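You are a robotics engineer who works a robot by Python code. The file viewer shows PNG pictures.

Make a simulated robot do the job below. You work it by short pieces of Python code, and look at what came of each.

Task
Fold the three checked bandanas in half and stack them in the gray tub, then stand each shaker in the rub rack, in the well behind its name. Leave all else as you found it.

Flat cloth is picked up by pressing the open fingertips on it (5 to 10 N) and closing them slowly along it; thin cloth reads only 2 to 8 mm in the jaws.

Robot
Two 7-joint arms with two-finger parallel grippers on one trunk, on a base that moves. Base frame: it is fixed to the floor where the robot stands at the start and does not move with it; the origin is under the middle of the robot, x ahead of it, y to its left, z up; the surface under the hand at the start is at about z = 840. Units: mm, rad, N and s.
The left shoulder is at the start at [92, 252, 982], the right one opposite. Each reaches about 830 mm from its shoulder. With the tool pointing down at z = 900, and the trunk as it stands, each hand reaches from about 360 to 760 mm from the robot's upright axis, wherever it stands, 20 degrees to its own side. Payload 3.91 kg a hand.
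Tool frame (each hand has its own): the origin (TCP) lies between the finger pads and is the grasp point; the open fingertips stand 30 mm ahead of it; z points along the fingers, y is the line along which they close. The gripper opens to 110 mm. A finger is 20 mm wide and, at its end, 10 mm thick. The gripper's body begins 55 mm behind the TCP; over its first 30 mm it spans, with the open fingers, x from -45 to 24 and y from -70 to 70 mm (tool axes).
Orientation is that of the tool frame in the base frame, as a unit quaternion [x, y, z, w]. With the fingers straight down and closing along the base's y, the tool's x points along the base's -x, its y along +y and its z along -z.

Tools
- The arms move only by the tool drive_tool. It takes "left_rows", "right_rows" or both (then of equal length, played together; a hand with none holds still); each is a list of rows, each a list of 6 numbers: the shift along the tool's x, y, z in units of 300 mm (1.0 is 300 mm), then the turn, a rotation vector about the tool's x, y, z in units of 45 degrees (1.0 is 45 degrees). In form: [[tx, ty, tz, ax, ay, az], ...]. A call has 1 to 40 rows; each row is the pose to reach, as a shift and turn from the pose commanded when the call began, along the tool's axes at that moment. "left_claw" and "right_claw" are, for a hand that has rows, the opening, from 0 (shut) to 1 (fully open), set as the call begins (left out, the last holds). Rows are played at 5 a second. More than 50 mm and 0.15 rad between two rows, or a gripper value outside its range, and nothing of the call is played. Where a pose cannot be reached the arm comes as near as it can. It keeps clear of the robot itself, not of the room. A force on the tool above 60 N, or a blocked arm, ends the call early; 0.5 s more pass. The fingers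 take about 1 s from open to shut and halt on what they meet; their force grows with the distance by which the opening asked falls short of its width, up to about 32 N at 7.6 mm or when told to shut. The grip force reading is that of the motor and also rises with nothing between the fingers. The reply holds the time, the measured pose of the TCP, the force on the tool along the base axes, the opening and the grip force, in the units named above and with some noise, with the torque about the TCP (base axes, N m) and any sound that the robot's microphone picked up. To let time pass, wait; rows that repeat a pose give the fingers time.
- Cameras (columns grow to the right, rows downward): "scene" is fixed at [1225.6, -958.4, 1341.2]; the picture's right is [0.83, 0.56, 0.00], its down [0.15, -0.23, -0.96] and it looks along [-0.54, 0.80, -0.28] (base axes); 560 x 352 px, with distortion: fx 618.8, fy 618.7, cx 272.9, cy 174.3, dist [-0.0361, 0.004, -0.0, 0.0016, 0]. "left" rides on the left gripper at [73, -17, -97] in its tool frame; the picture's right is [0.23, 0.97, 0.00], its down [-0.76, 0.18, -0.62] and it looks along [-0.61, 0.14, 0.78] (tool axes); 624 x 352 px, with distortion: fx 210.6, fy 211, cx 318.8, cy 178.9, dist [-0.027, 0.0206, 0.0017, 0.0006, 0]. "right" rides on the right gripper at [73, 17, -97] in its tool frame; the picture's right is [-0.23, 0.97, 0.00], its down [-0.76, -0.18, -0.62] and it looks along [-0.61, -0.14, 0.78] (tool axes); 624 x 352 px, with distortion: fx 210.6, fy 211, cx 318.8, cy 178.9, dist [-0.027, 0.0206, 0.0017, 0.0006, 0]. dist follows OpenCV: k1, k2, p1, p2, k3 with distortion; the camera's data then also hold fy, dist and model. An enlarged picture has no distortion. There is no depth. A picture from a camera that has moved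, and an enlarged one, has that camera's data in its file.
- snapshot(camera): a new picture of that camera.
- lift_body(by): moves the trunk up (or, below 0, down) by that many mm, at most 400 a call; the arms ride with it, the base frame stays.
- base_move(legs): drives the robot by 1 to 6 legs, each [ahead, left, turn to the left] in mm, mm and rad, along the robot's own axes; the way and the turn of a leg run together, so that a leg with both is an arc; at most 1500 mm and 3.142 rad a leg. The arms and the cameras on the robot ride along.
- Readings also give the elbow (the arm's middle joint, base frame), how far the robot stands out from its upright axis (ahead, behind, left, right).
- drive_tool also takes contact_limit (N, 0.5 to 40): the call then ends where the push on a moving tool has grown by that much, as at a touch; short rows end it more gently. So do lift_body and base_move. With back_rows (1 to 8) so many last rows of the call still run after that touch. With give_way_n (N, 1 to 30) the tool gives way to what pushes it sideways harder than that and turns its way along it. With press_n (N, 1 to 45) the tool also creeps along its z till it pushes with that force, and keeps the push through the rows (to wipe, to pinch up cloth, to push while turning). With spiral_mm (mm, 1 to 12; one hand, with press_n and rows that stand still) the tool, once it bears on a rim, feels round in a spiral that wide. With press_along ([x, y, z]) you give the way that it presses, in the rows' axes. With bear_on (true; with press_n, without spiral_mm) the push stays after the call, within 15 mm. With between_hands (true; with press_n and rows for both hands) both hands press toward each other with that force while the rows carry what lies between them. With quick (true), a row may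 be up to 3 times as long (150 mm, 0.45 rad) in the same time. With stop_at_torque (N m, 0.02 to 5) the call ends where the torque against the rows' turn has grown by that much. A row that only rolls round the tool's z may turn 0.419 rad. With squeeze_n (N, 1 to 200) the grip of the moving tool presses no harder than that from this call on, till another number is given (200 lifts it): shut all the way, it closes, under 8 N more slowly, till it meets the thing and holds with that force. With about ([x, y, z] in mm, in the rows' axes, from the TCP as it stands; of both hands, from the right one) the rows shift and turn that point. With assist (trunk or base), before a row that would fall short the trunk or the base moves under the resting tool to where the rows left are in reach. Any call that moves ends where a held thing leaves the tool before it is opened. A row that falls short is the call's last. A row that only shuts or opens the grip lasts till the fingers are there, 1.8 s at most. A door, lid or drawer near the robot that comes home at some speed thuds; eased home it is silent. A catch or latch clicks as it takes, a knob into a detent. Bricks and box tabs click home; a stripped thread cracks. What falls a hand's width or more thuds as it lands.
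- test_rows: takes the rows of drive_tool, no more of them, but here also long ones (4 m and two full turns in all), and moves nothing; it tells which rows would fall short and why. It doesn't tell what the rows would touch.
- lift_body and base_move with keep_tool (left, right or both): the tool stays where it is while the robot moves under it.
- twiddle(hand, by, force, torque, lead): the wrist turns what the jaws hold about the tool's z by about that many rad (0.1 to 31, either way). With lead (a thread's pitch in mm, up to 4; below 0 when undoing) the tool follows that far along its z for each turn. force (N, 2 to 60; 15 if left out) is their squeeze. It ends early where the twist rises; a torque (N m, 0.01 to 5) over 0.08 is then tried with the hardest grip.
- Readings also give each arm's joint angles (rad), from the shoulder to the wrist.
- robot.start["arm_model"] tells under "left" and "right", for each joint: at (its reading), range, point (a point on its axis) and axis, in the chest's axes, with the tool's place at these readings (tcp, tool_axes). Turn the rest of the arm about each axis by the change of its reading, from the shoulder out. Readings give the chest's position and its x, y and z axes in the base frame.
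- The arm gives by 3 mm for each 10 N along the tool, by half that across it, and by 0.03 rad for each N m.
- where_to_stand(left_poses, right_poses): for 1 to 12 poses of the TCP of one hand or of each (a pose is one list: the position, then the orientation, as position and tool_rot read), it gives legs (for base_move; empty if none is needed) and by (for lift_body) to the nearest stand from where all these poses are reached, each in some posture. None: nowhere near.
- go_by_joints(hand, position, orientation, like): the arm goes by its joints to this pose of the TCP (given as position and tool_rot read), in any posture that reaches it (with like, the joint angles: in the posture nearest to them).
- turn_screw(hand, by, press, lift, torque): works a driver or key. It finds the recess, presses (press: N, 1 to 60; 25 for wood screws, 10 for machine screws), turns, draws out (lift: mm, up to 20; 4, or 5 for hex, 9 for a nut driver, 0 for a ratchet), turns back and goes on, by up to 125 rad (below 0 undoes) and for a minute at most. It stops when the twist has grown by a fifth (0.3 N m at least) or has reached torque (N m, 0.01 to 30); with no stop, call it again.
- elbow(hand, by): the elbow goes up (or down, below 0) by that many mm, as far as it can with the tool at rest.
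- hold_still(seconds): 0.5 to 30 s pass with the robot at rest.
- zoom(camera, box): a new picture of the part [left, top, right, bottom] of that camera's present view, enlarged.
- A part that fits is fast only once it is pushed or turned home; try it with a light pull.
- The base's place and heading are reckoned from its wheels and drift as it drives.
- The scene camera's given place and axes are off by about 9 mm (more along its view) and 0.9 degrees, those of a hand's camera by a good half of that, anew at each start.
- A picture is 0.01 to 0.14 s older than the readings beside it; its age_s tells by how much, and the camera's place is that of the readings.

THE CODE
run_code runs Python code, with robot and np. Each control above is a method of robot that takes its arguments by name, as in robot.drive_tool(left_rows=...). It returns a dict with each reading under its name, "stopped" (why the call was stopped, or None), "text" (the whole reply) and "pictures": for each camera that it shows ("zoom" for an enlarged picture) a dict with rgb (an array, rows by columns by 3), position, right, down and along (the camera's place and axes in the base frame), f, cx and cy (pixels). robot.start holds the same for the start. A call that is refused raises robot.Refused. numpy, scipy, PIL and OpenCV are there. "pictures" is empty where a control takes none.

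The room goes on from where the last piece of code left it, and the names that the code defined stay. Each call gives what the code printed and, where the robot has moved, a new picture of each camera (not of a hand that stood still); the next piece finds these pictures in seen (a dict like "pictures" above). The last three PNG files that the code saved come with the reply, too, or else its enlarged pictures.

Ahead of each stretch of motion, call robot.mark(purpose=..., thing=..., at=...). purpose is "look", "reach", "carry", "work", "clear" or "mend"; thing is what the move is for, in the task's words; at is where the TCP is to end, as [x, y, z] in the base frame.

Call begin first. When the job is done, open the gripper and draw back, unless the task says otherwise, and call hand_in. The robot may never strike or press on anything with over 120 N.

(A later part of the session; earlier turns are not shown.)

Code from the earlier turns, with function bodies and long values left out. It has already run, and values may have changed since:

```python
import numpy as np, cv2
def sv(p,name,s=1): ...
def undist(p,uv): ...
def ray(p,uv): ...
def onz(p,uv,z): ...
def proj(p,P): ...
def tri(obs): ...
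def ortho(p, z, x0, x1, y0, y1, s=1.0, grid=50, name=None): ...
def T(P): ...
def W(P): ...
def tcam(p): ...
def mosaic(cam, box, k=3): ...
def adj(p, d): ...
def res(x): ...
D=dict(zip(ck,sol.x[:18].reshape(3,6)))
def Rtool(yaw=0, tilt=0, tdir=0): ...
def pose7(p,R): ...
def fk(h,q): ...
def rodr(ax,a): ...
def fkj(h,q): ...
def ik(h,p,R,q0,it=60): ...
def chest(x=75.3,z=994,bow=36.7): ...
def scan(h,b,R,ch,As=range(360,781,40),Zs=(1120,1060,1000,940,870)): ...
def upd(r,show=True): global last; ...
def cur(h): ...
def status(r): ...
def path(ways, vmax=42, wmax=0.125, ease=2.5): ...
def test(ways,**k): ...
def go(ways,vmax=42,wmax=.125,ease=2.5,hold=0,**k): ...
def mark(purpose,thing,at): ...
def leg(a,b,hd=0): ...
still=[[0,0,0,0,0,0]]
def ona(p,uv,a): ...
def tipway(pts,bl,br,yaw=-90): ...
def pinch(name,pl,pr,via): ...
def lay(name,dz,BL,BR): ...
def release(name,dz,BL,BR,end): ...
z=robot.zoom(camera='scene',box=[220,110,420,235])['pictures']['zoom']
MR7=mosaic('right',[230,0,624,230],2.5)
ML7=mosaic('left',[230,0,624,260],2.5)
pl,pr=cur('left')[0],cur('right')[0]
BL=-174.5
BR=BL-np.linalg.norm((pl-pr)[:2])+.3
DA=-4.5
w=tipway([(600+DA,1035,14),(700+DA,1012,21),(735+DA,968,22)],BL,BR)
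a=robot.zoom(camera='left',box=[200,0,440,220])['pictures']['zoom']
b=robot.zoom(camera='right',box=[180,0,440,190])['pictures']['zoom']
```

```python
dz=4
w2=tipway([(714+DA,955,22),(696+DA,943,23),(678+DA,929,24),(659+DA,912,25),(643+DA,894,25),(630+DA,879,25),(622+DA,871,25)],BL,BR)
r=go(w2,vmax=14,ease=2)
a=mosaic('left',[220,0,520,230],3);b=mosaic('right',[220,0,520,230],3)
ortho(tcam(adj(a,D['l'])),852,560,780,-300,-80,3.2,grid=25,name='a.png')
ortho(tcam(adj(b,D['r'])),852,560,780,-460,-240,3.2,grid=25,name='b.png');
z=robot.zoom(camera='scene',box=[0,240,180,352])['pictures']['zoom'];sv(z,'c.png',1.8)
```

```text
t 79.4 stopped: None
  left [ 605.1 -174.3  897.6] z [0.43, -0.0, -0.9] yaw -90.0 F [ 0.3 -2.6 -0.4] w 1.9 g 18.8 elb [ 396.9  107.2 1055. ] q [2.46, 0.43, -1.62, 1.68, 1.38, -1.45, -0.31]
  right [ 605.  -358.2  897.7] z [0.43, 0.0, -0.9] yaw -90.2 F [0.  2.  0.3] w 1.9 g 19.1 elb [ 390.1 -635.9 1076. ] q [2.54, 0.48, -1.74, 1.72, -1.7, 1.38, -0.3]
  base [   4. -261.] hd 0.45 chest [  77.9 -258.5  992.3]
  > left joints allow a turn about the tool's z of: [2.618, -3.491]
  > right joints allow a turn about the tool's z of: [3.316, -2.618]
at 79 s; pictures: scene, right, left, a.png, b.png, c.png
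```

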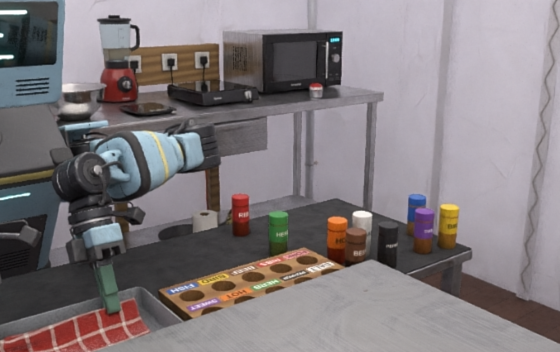

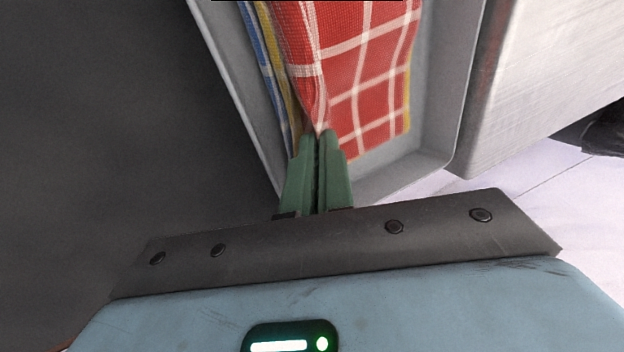

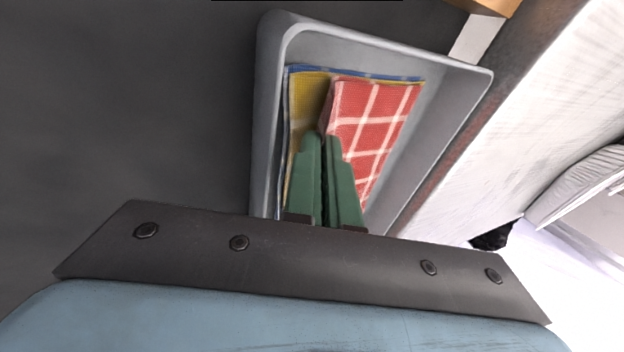

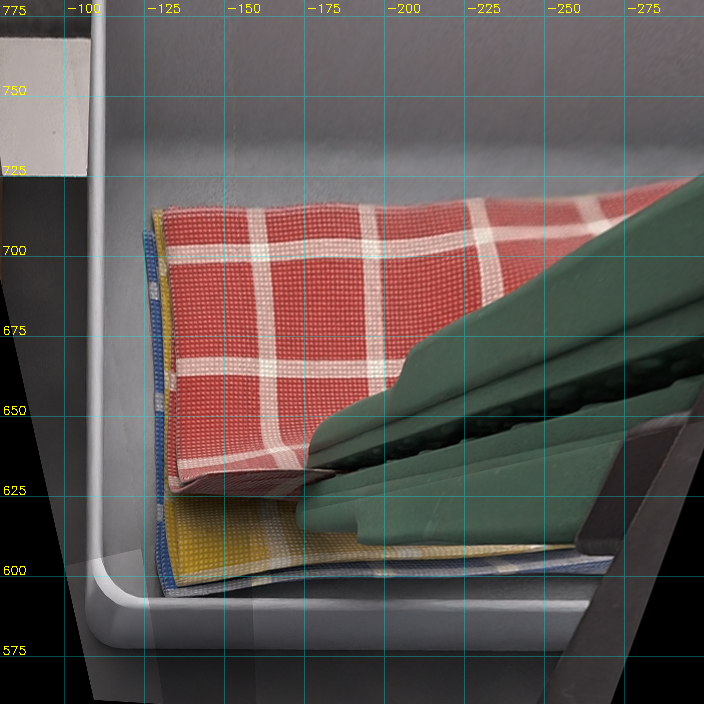

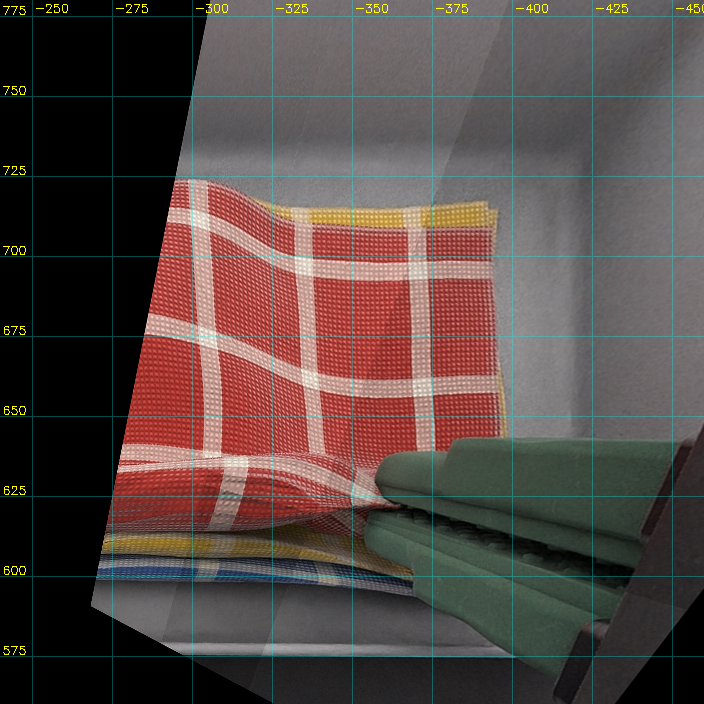

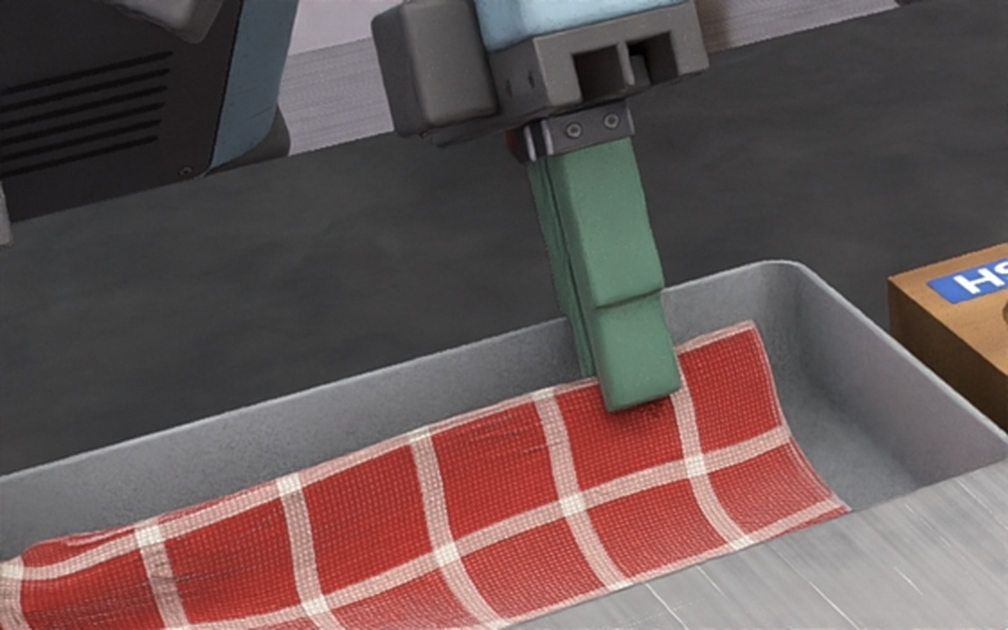

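```python
mark('clear','red checked bandana',[545,BL,1000])
rows=path(tipway([(620+DA,884,25),(605+DA,918,24),(555,970,15)],BL,BR),vmax=26,ease=2.5)
for k in rows: rows[k]=still*3+rows[k]
r=upd(robot.drive_tool(**rows,left_claw=14/110,right_claw=14/110))
a=mosaic('left',[220,0,560,230],3);b=mosaic('right',[220,0,560,230],3)
ortho(tcam(adj(a,D['l'])),852,560,780,-400,-80,3.2,grid=25,name='a.png')
ortho(tcam(adj(b,D['r'])),852,560,780,-460,-240,3.2,grid=25,name='b.png');
z=robot.zoom(camera='scene',box=[0,240,180,352])['pictures']['zoom'];sv(z,'c.png',1.8)
```

```text
t 82.7 stopped: None
  left [ 547.6 -174.2  998.4] z [0.26, 0.0, -0.97] yaw -89.8 F [ 0.2  0.3 -0.4] w 13.9 g 0.0 elb [ 383.4  100.2 1105.9] q [2.6, 0.41, -1.48, 1.62, 1.7, -1.7, -0.34]
  right [ 547.2 -358.4  999. ] z [0.26, -0.0, -0.96] yaw -89.9 F [ 0.3 -0.1  0. ] w 13.9 g 0.1 elb [ 372.3 -633.5 1122.9] q [2.69, 0.48, -1.59, 1.67, -1.38, 1.63, -0.36]
  base [   4. -261.] hd 0.45 chest [  77.6 -258.   993.8]
  > left joints allow a turn about the tool's z of: [2.618, -3.316]
  > right joints allow a turn about the tool's z of: [3.316, -2.618]
at 83 s; pictures: scene, right, left, a.png, b.png, c.png
```

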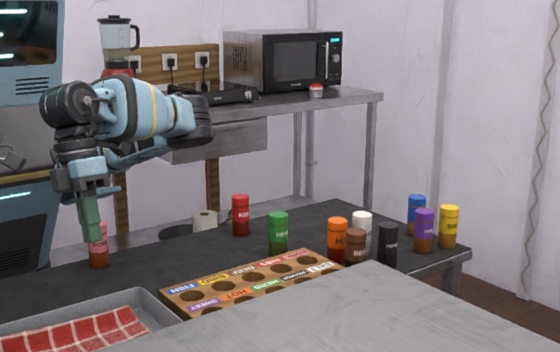

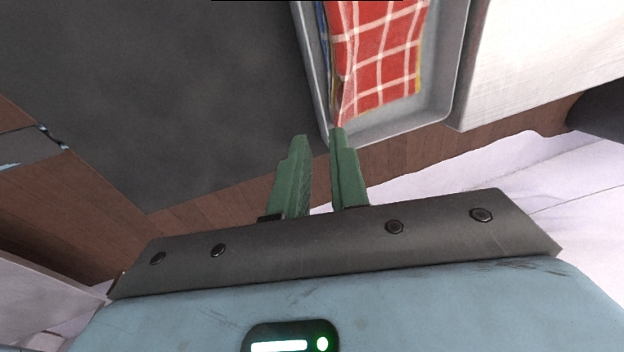

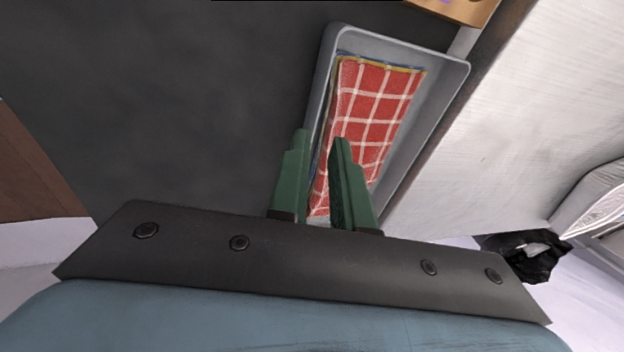

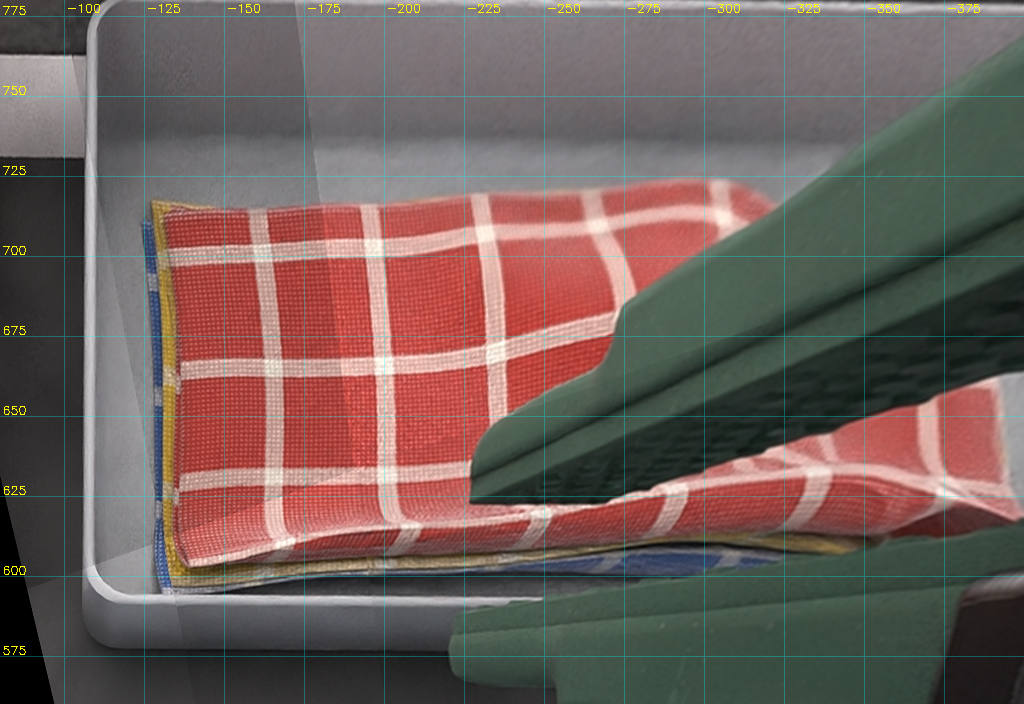

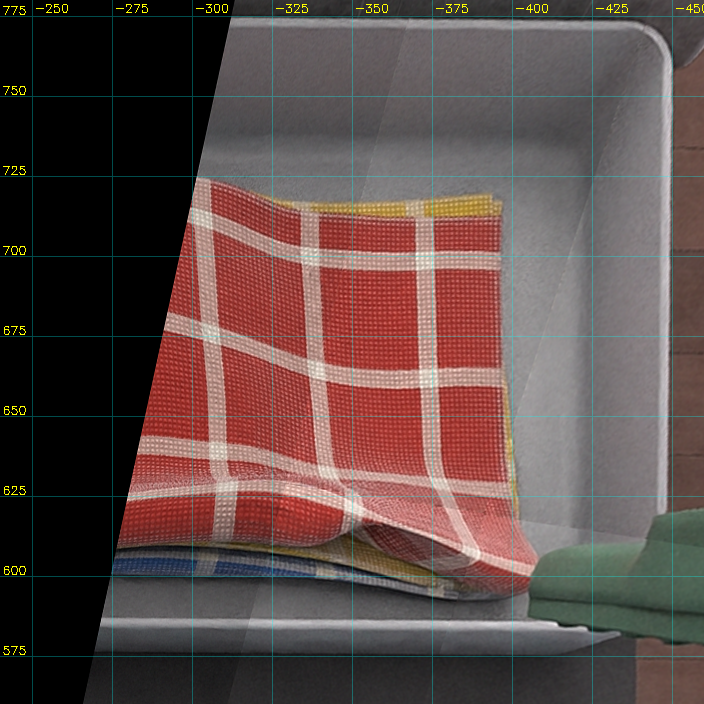

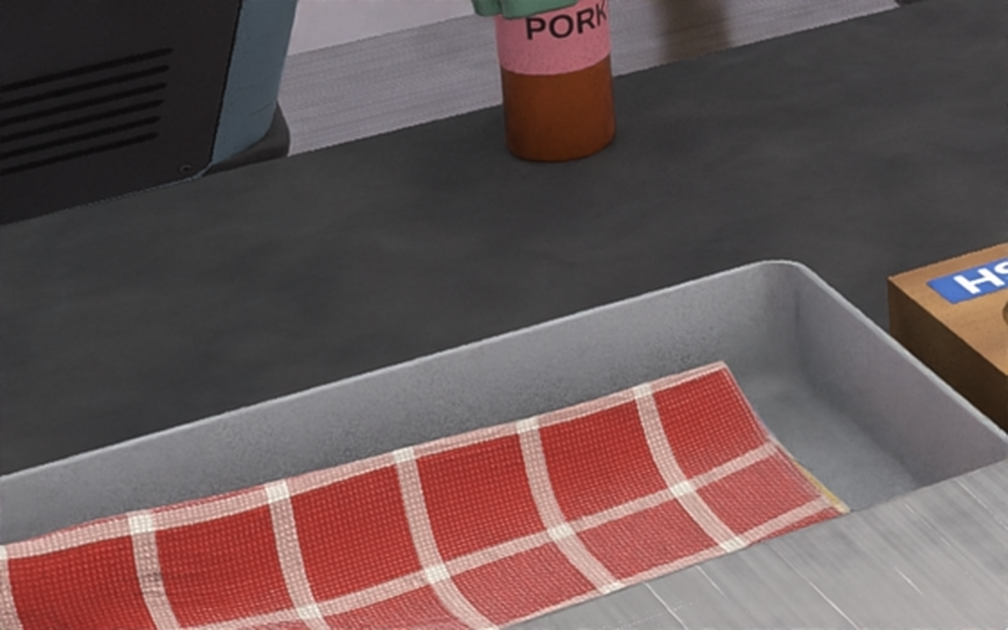

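```python
a2=robot.zoom(camera='left',box=[270,40,440,136])['pictures']['zoom'];sv(a2,'a.png',1.8)
b2=robot.zoom(camera='right',box=[270,0,450,140])['pictures']['zoom'];sv(b2,'b.png',1.8)
al=tcam(adj(a,D['l']));br=tcam(adj(b,D['r']));zs=tcam(adj(z,D['s']))
off=np.array([0,0,0.])
for nm,cam,P,uv in [('corner',al,[604,-139,852],[722,362]),('s1',al,[611,-170,852],[641,388]),('s2',al,[616,-208,852],[526,424]),('s3',al,[620,-250,852],[404,454]),('s4',al,[627,-293,852],[277,489]),('s5',br,[628,-311,852],[141,521])]:
    X,e=tri([(cam,proj(cam,P)[0]),(zs,np.array(uv)/1.8)]);print(nm,X,e)
X,e=tri([(al,proj(al,[630,-163,852])[0]),(zs,np.array([684,490])/1.8)]);print('flat',X,e)
```

```text
corner [ 598.3 -138.7  864.2] [1.6 1.6]
s1 [ 604.  -166.7  866.9] [1. 1.]
s2 [ 608.  -202.1  868.3] [1.3 1.3]
s3 [ 610.3 -238.2  871.9] [0.5 0.5]
s4 [ 614.9 -274.3  875.5] [0.2 0.2]
s5 [ 617.5 -309.   879.4] [1. 1.]
flat [ 632.1 -166.1  846.7] [1.9 1.9]
at 83 s; pictures: a.png, b.png
```

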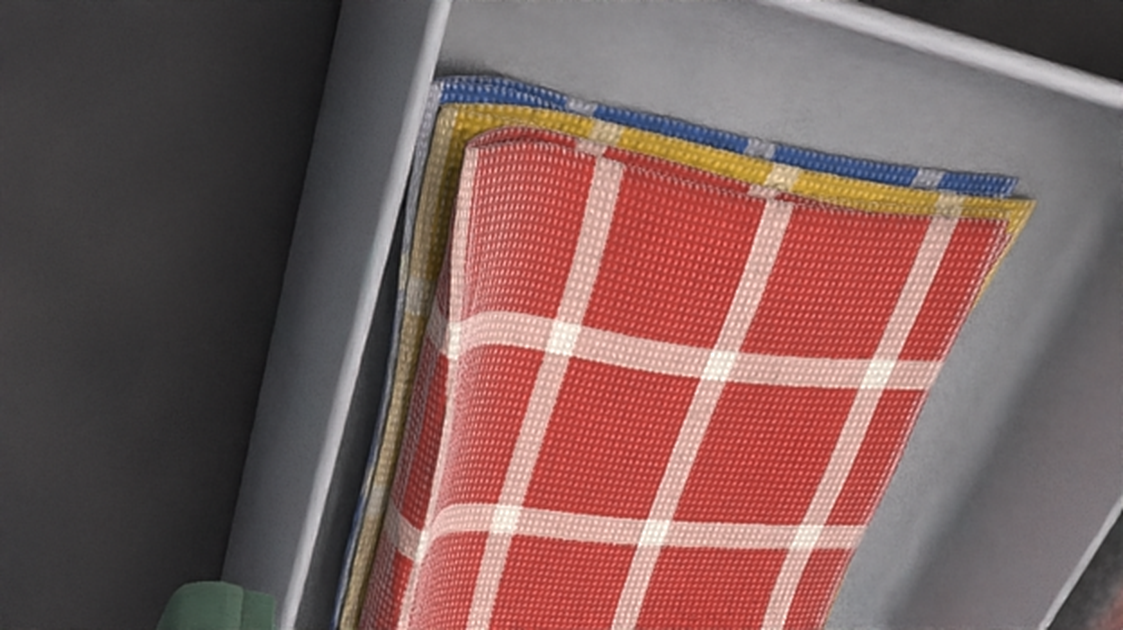

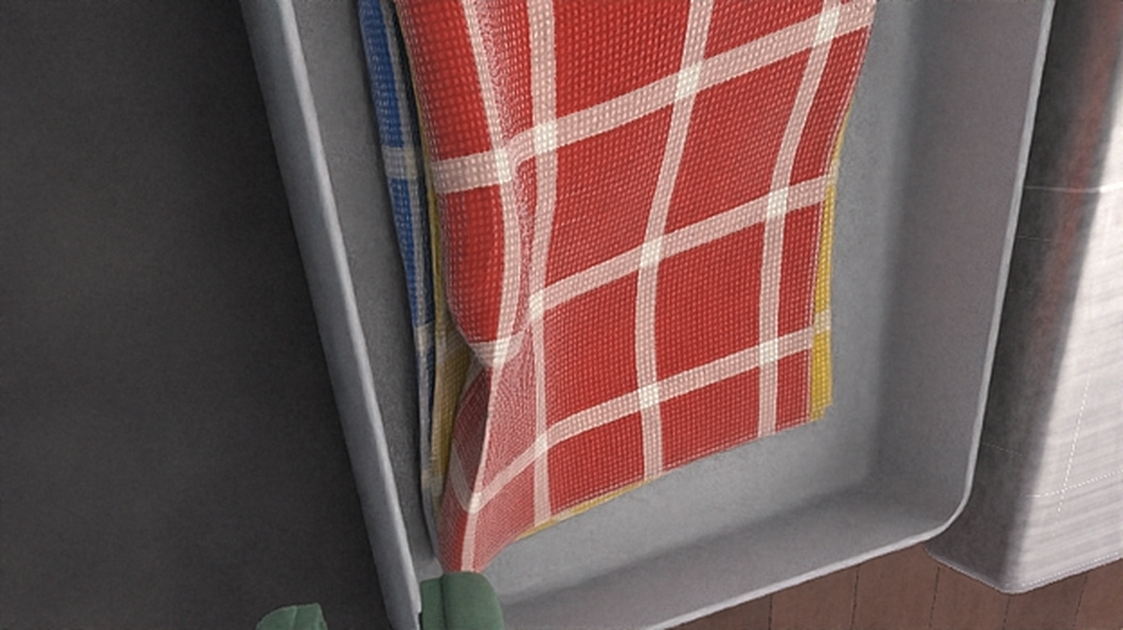

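```python
def tips(h,pts):
    return {h:[(np.array([a,b,z])-30*Rtool(yw,tl)[:,2],Rtool(yw,tl)) for a,b,z,yw,tl in pts]}
mark('mend','red checked bandana',[607,-328,882])
r=go(tips('right',[(635,-345,930,-90,12),(652,-328,868,-90,8)]),vmax=30,right_claw=0)
r=go(tips('right',[(640,-328,860,-90,8),(622,-328,857,-90,8),(610,-328,851.5,-90,8)]),vmax=9,ease=1.5,contact_limit=5)
z=robot.zoom(camera='scene',box=[0,240,180,352])['pictures']['zoom'];sv(z,'c.png',1.8)
a2=robot.zoom(camera='left',box=[270,40,450,230])['pictures']['zoom'];sv(a2,'a.png',2)
```

```text
t 84.8 stopped: None
  left [ 547.5 -174.4  998.6] z [0.26, 0.0, -0.97] yaw -89.8 F [ 0.3  0.2 -0.6] w 13.9 g 0.1 elb [ 383.4  100.2 1105.9] q [2.6, 0.41, -1.48, 1.62, 1.7, -1.7, -0.34]
  right [ 647.5 -327.8  897. ] z [0.14, 0.0, -0.99] yaw -90.2 F [-0.2  0.2  0.4] w 0.0 g 0.0 elb [ 416.9 -557.5 1061. ] q [2.46, 0.24, -1.67, 1.17, -1.44, 1.54, -0.64]
  base [   4. -261.] hd 0.45 chest [  77.6 -258.   993.9]
  > right joints allow a turn about the tool's z of: [3.665, -2.269]
t 87.2 stopped: None
  left [ 547.6 -174.5  998.6] z [0.26, 0.0, -0.97] yaw -89.8 F [ 0.4  0.  -0.6] w 13.9 g 0.0 elb [ 383.4  100.2 1105.9] q [2.6, 0.41, -1.48, 1.62, 1.7, -1.7, -0.34]
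  right [ 606.2 -328.5  881.1] z [0.14, -0.01, -0.99] yaw -90.0 F [ 0.1 -0.2  0.2] w 0.0 g 0.0 elb [ 411.7 -585.9 1059.9] q [2.46, 0.32, -1.68, 1.42, -1.46, 1.52, -0.48]
  base [   4. -261.] hd 0.45 chest [  77.6 -258.2  993.9]
  > right joints allow a turn about the tool's z of: [3.491, -2.443]
at 87 s; pictures: scene, right, c.png, a.png
```

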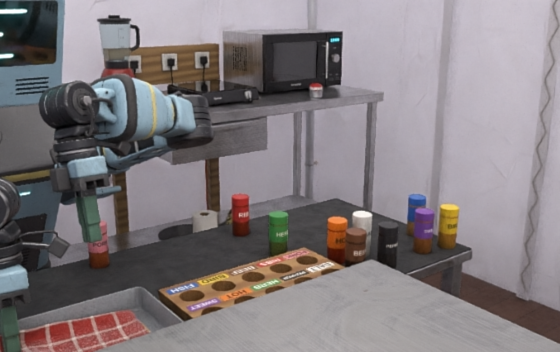

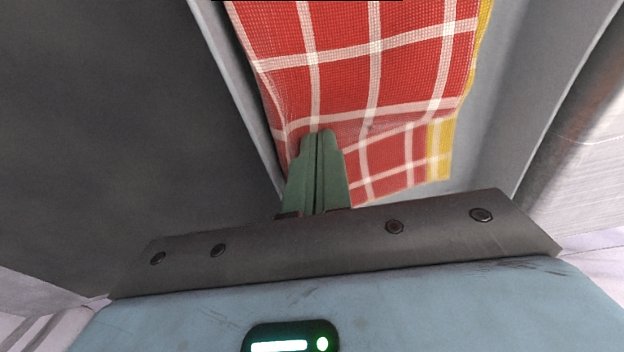

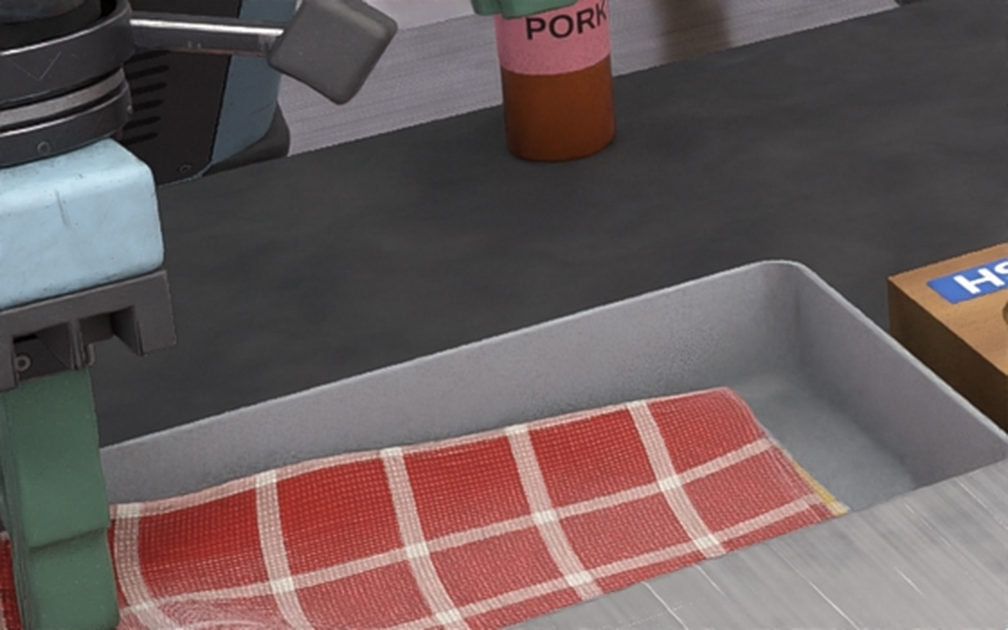

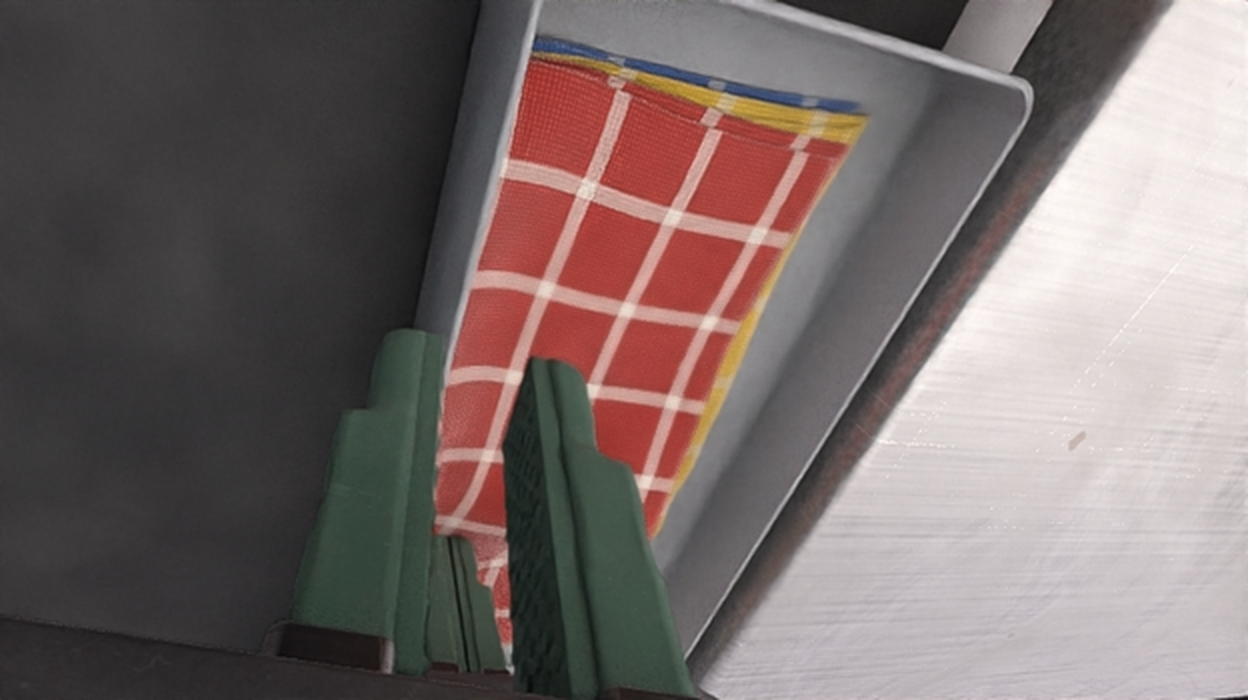

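```python
b=mosaic('right',[180,0,520,230],2.6);sv(b,'a.png',1.2)
ortho(tcam(adj(b,D['r'])),852,560,760,-440,-240,3.5,grid=25,name='b.png');
z=robot.zoom(camera='scene',box=[0,275,122,352])['pictures']['zoom'];sv(z,'c.png',1.8)
```

```text
at 87 s; pictures: a.png, b.png, c.png
```

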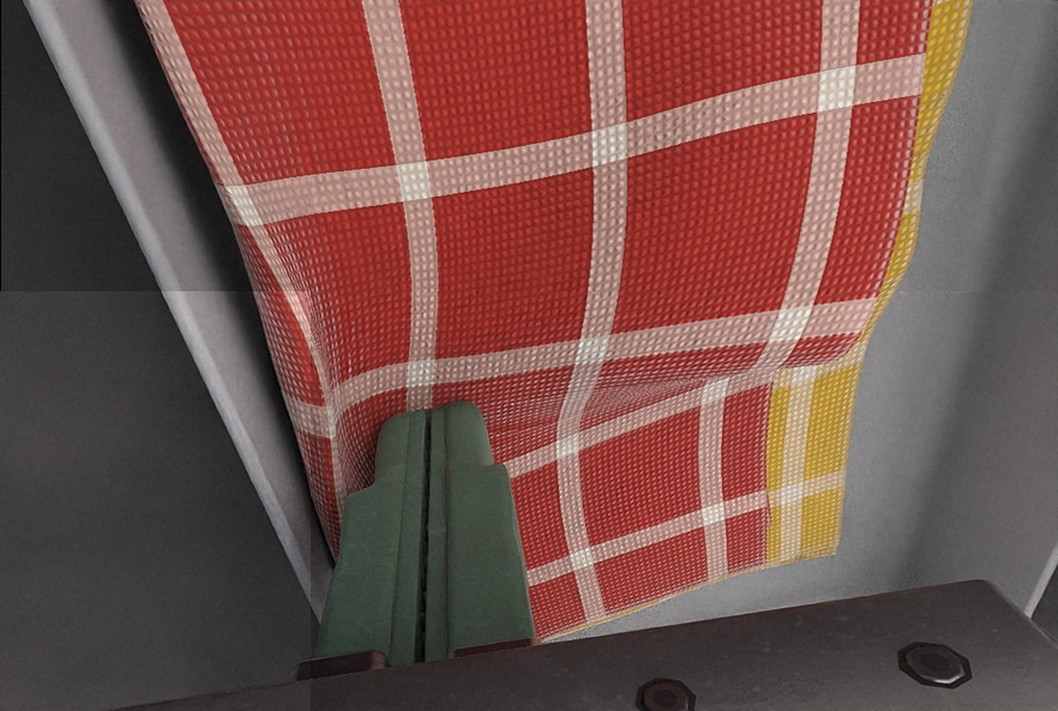

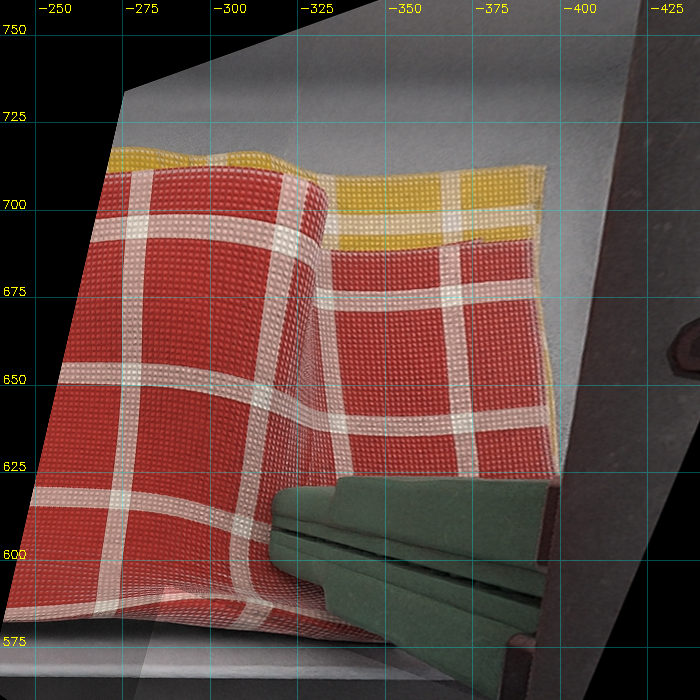

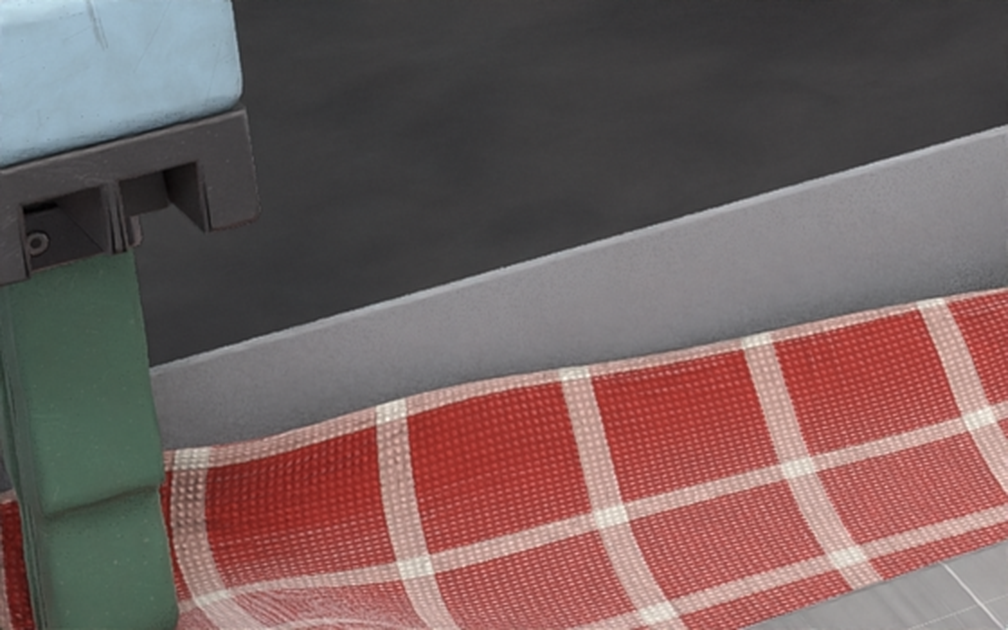

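```python
r=go(tips('right',[(616,-330,880,-90,8),(612,-345,935,-90,12)]),vmax=22,ease=1.5)
b=mosaic('right',[220,0,480,200],3.2);sv(b,'a.png',1.2)
ortho(tcam(adj(b,D['r'])),852,560,760,-440,-240,3.5,grid=25,name='b.png');
z=robot.zoom(camera='scene',box=[0,250,162,352])['pictures']['zoom'];sv(z,'c.png',1.8)
```

```text
t 88.8 stopped: None
  left [ 547.6 -174.3  998.5] z [0.26, 0.0, -0.97] yaw -89.8 F [-0.3 -0.1 -0.5] w 13.9 g 0.1 elb [ 383.4  100.2 1105.9] q [2.6, 0.41, -1.48, 1.62, 1.7, -1.7, -0.34]
  right [ 605.3 -344.8  963.9] z [0.21, 0.0, -0.98] yaw -90.0 F [-0.1  0.2  0. ] w 0.0 g 0.0 elb [ 395.8 -597.9 1099.9] q [2.6, 0.36, -1.63, 1.41, -1.41, 1.6, -0.52]
  base [   4. -261.] hd 0.45 chest [  77.7 -258.1  993.7]
  > right joints allow a turn about the tool's z of: [3.665, -2.443]
at 89 s; pictures: scene, right, a.png, b.png, c.png
```

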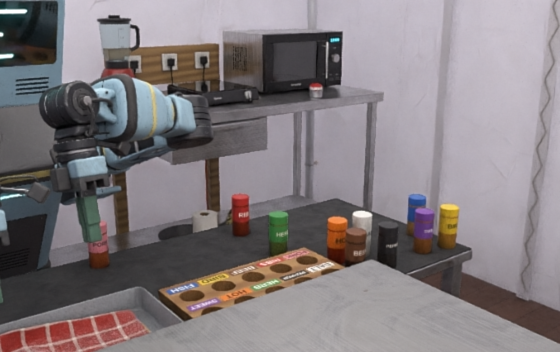

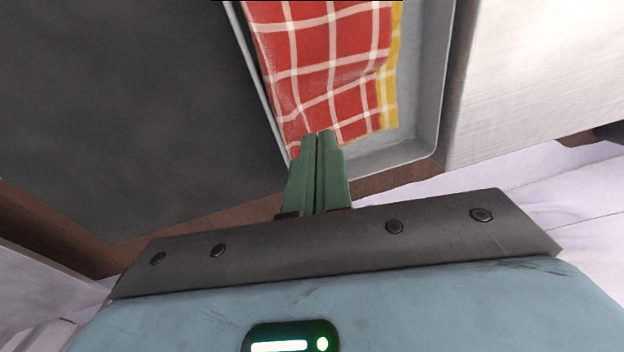

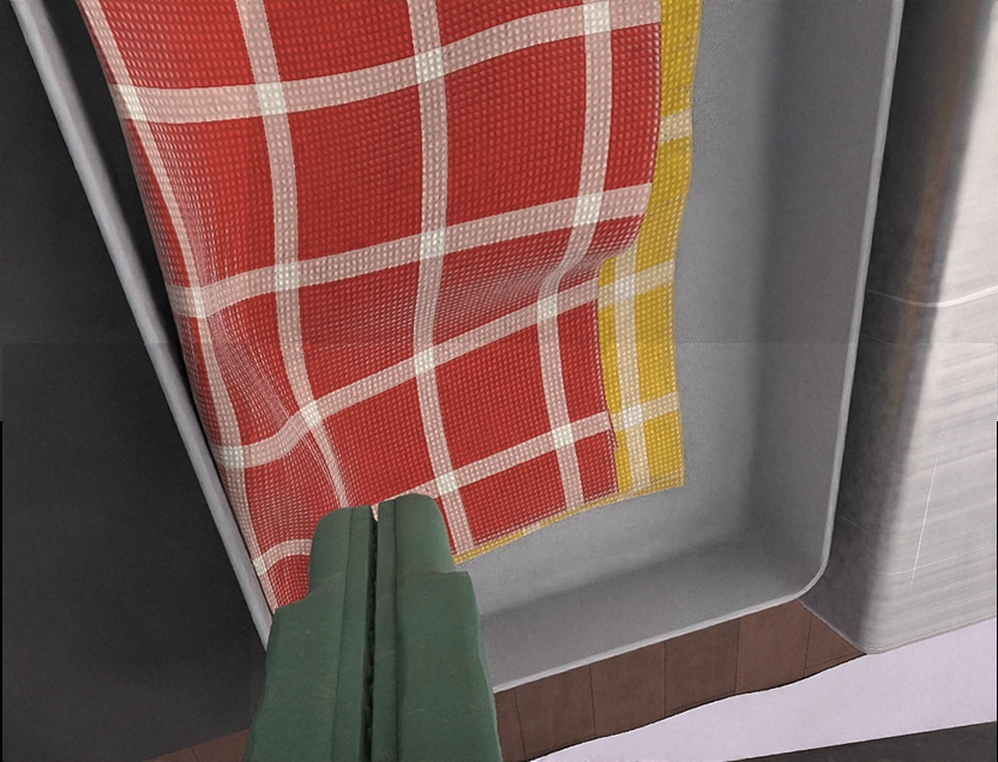

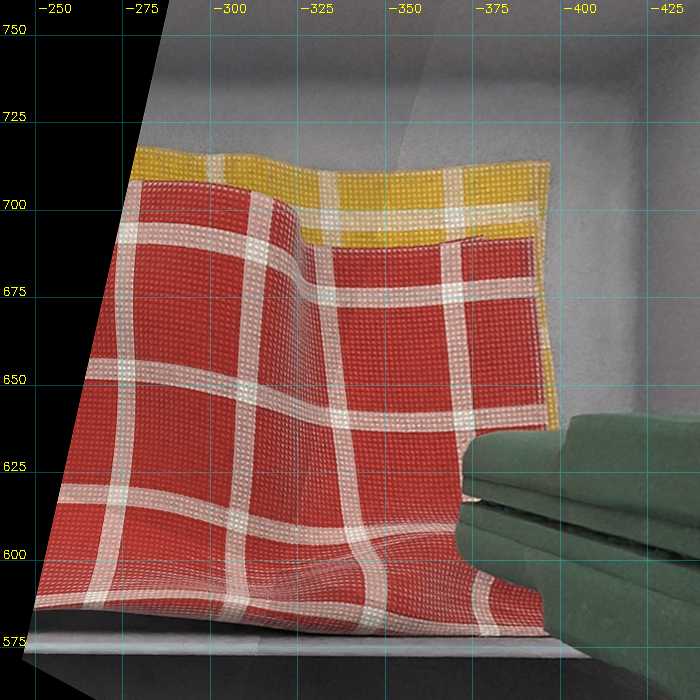

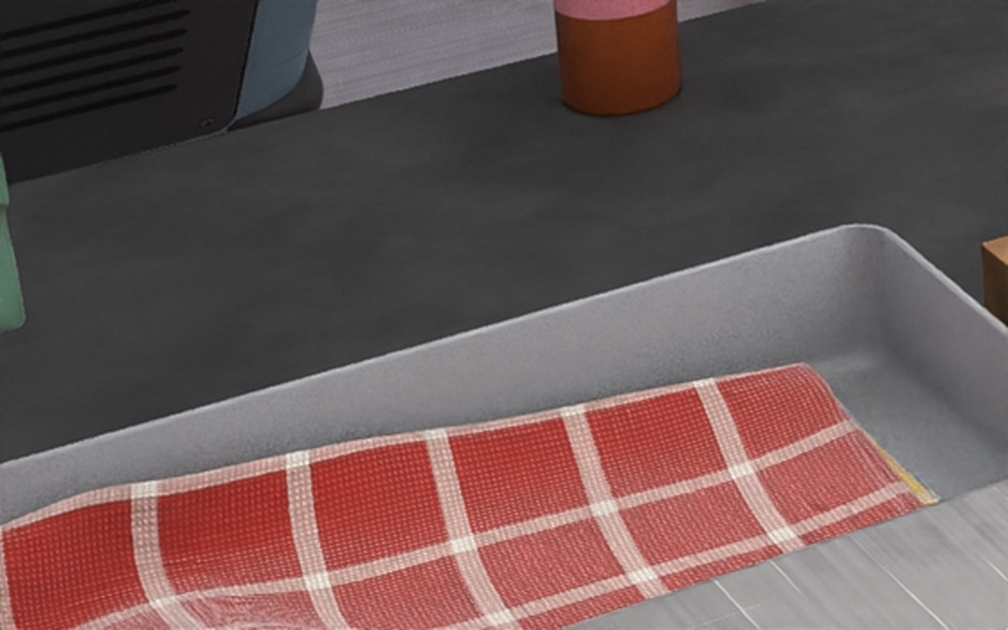

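```python
a=mosaic('left',[280,40,440,230],5);sv(a,'a.png')
z=robot.zoom(camera='scene',box=[0,285,106,352])['pictures']['zoom'];sv(z,'c.png',2)
al=tcam(adj(a,D['l']));br=tcam(adj(b,D['r']));zs=tcam(adj(z,D['s']))
ortho(al,852,560,760,-440,-100,3.2,grid=25,name='b.png');
```

```text
at 89 s; pictures: a.png, c.png, b.png
```

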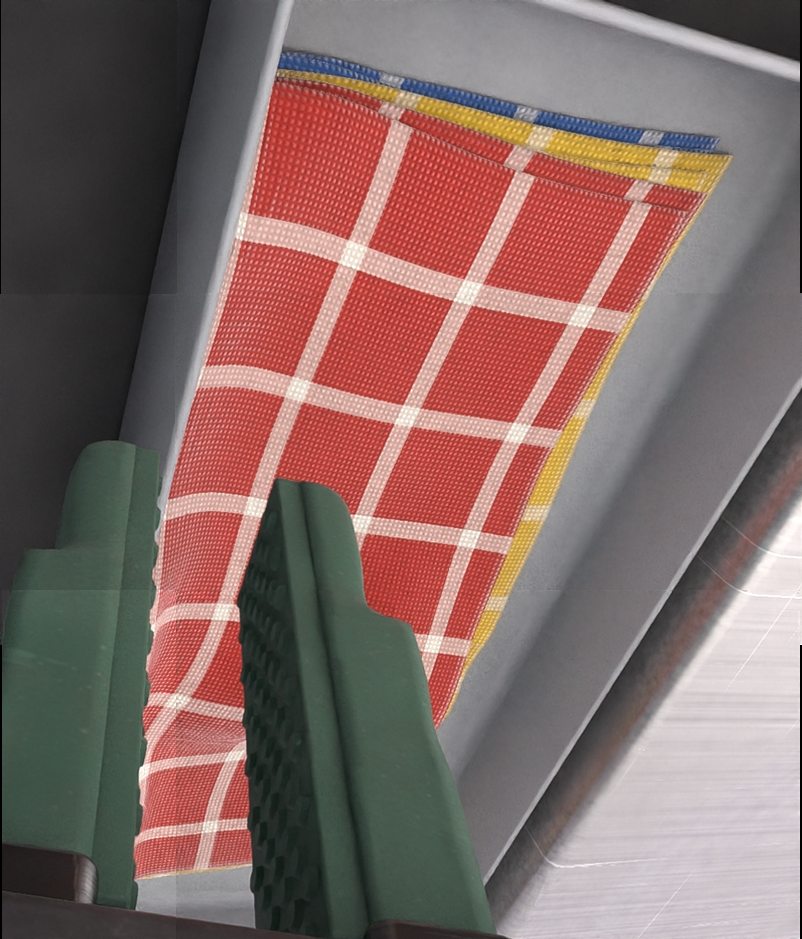

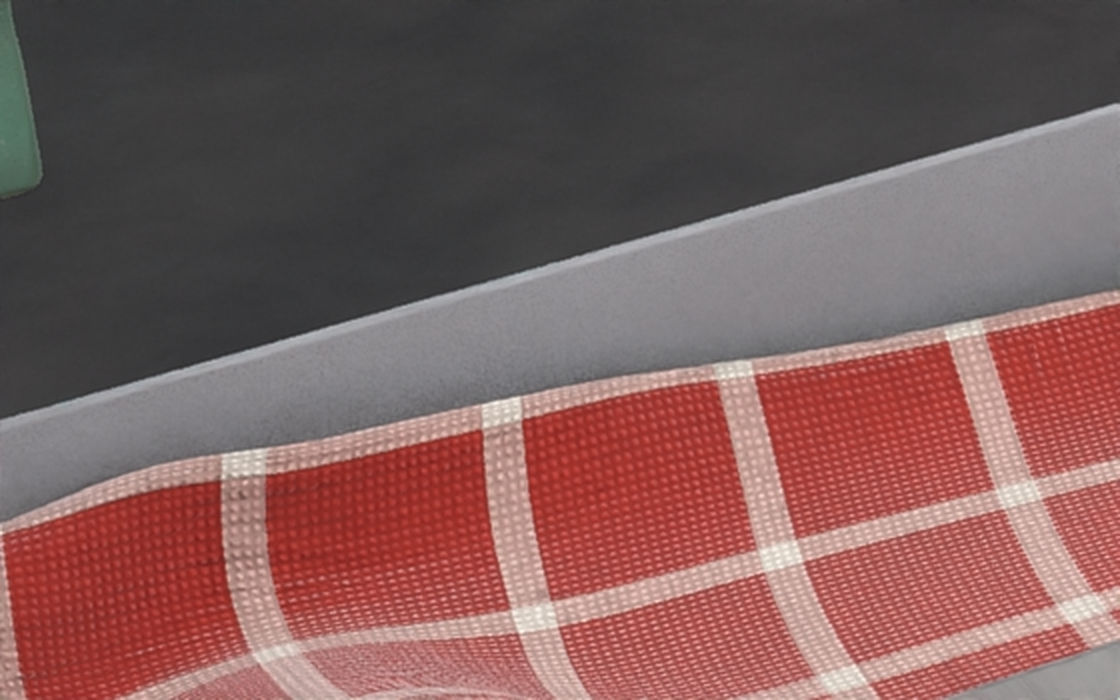

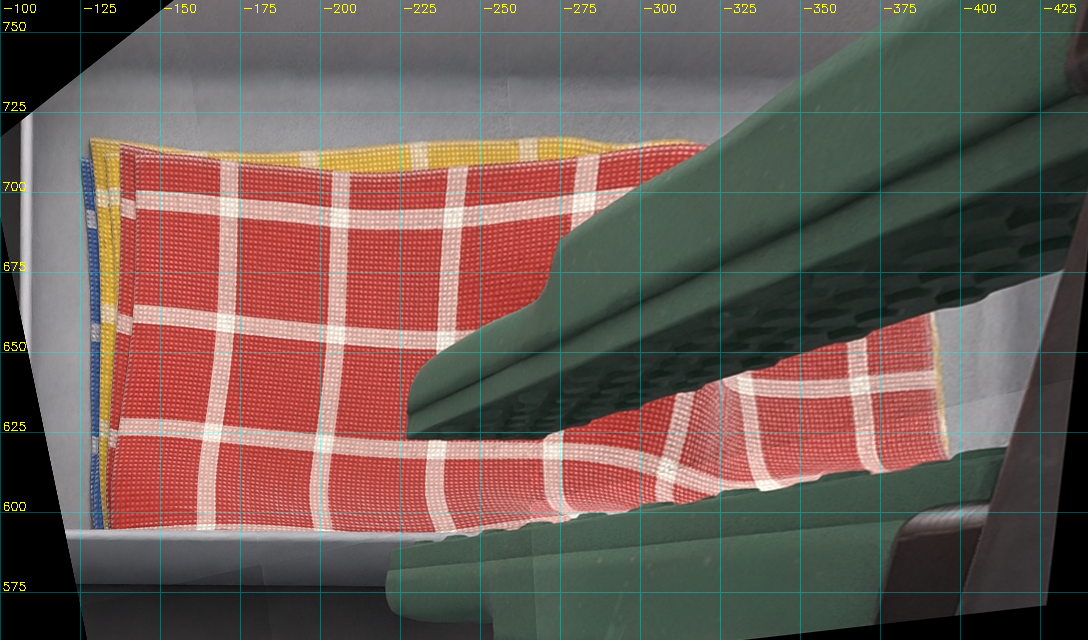

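```python
mark('mend','red checked bandana',[680,-340,880])
r=go(tips('right',[(650,-341,895,-90,7),(660,-340,853,-90,5)]),vmax=22,ease=2)
r=upd(robot.drive_tool(right_rows=still*4,press_n=2))
p,R=cur('right')
rows=[list(R.T@np.array([d,0,0])/300)+[0,0,0] for d in (2,6,11,16,19,20)]
r=upd(robot.drive_tool(right_rows=rows,press_n=2))
a=mosaic('left',[280,40,440,230],5);al=tcam(adj(a,D['l']))
ortho(al,852,560,760,-440,-100,3.2,grid=25,name='b.png');
b=mosaic('right',[140,0,480,200],2.6);sv(b,'a.png',1.2)
z=robot.zoom(camera='scene',box=[0,250,162,352])['pictures']['zoom'];sv(z,'c.png',1.8)
```

```text
t 90.6 stopped: None
  left [ 547.4 -174.5  998.7] z [0.26, 0.0, -0.97] yaw -89.8 F [-0.3 -0.  -0.6] w 13.9 g 0.0 elb [ 383.4  100.2 1105.9] q [2.61, 0.41, -1.48, 1.62, 1.7, -1.7, -0.34]
  right [ 657.7 -339.9  883.3] z [0.09, 0.0, -1.0] yaw -90.1 F [-0.2 -0.2  0.2] w 0.0 g 0.0 elb [ 419.8 -554.4 1050.1] q [2.43, 0.23, -1.67, 1.09, -1.43, 1.56, -0.7]
  base [   4. -261.] hd 0.45 chest [  77.6 -258.1  993.7]
  > right joints allow a turn about the tool's z of: [3.665, -2.269]
t 91.7 stopped: None
  left [ 547.5 -174.4  998.6] z [0.26, 0.0, -0.97] yaw -89.8 F [-0.2 -0.3 -0.6] w 13.9 g 0.1 elb [ 383.4  100.2 1105.9] q [2.61, 0.41, -1.48, 1.62, 1.7, -1.7, -0.34]
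  right [ 657.8 -339.9  880.8] z [0.09, 0.0, -1.0] yaw -90.1 F [ 0.2 -0.2  0.4] w 0.0 g 0.1 elb [ 419.9 -555.3 1049.2] q [2.43, 0.23, -1.68, 1.1, -1.43, 1.56, -0.7]
  base [   4. -261.] hd 0.45 chest [  77.7 -258.1  993.7]
  > right joints allow a turn about the tool's z of: [3.665, -2.269]
t 93.2 stopped: None
  left [ 547.3 -174.4  998.7] z [0.26, 0.0, -0.97] yaw -89.8 F [ 0.   0.  -0.5] w 13.9 g 0.1 elb [ 383.4  100.2 1105.9] q [2.61, 0.41, -1.48, 1.62, 1.7, -1.7, -0.34]
  right [ 677.8 -340.2  876.7] z [0.09, 0.0, -1.0] yaw -90.1 F [-0.8 -0.3  1.9] w 0.0 g 0.4 elb [ 423.  -536.3 1043. ] q [2.41, 0.18, -1.68, 0.96, -1.44, 1.56, -0.79]
  base [   4. -261.] hd 0.45 chest [  77.5 -258.1  993.7]
  > right joints allow a turn about the tool's z of: [3.84, -2.094]
at 93 s; pictures: scene, right, b.png, a.png, c.png
```

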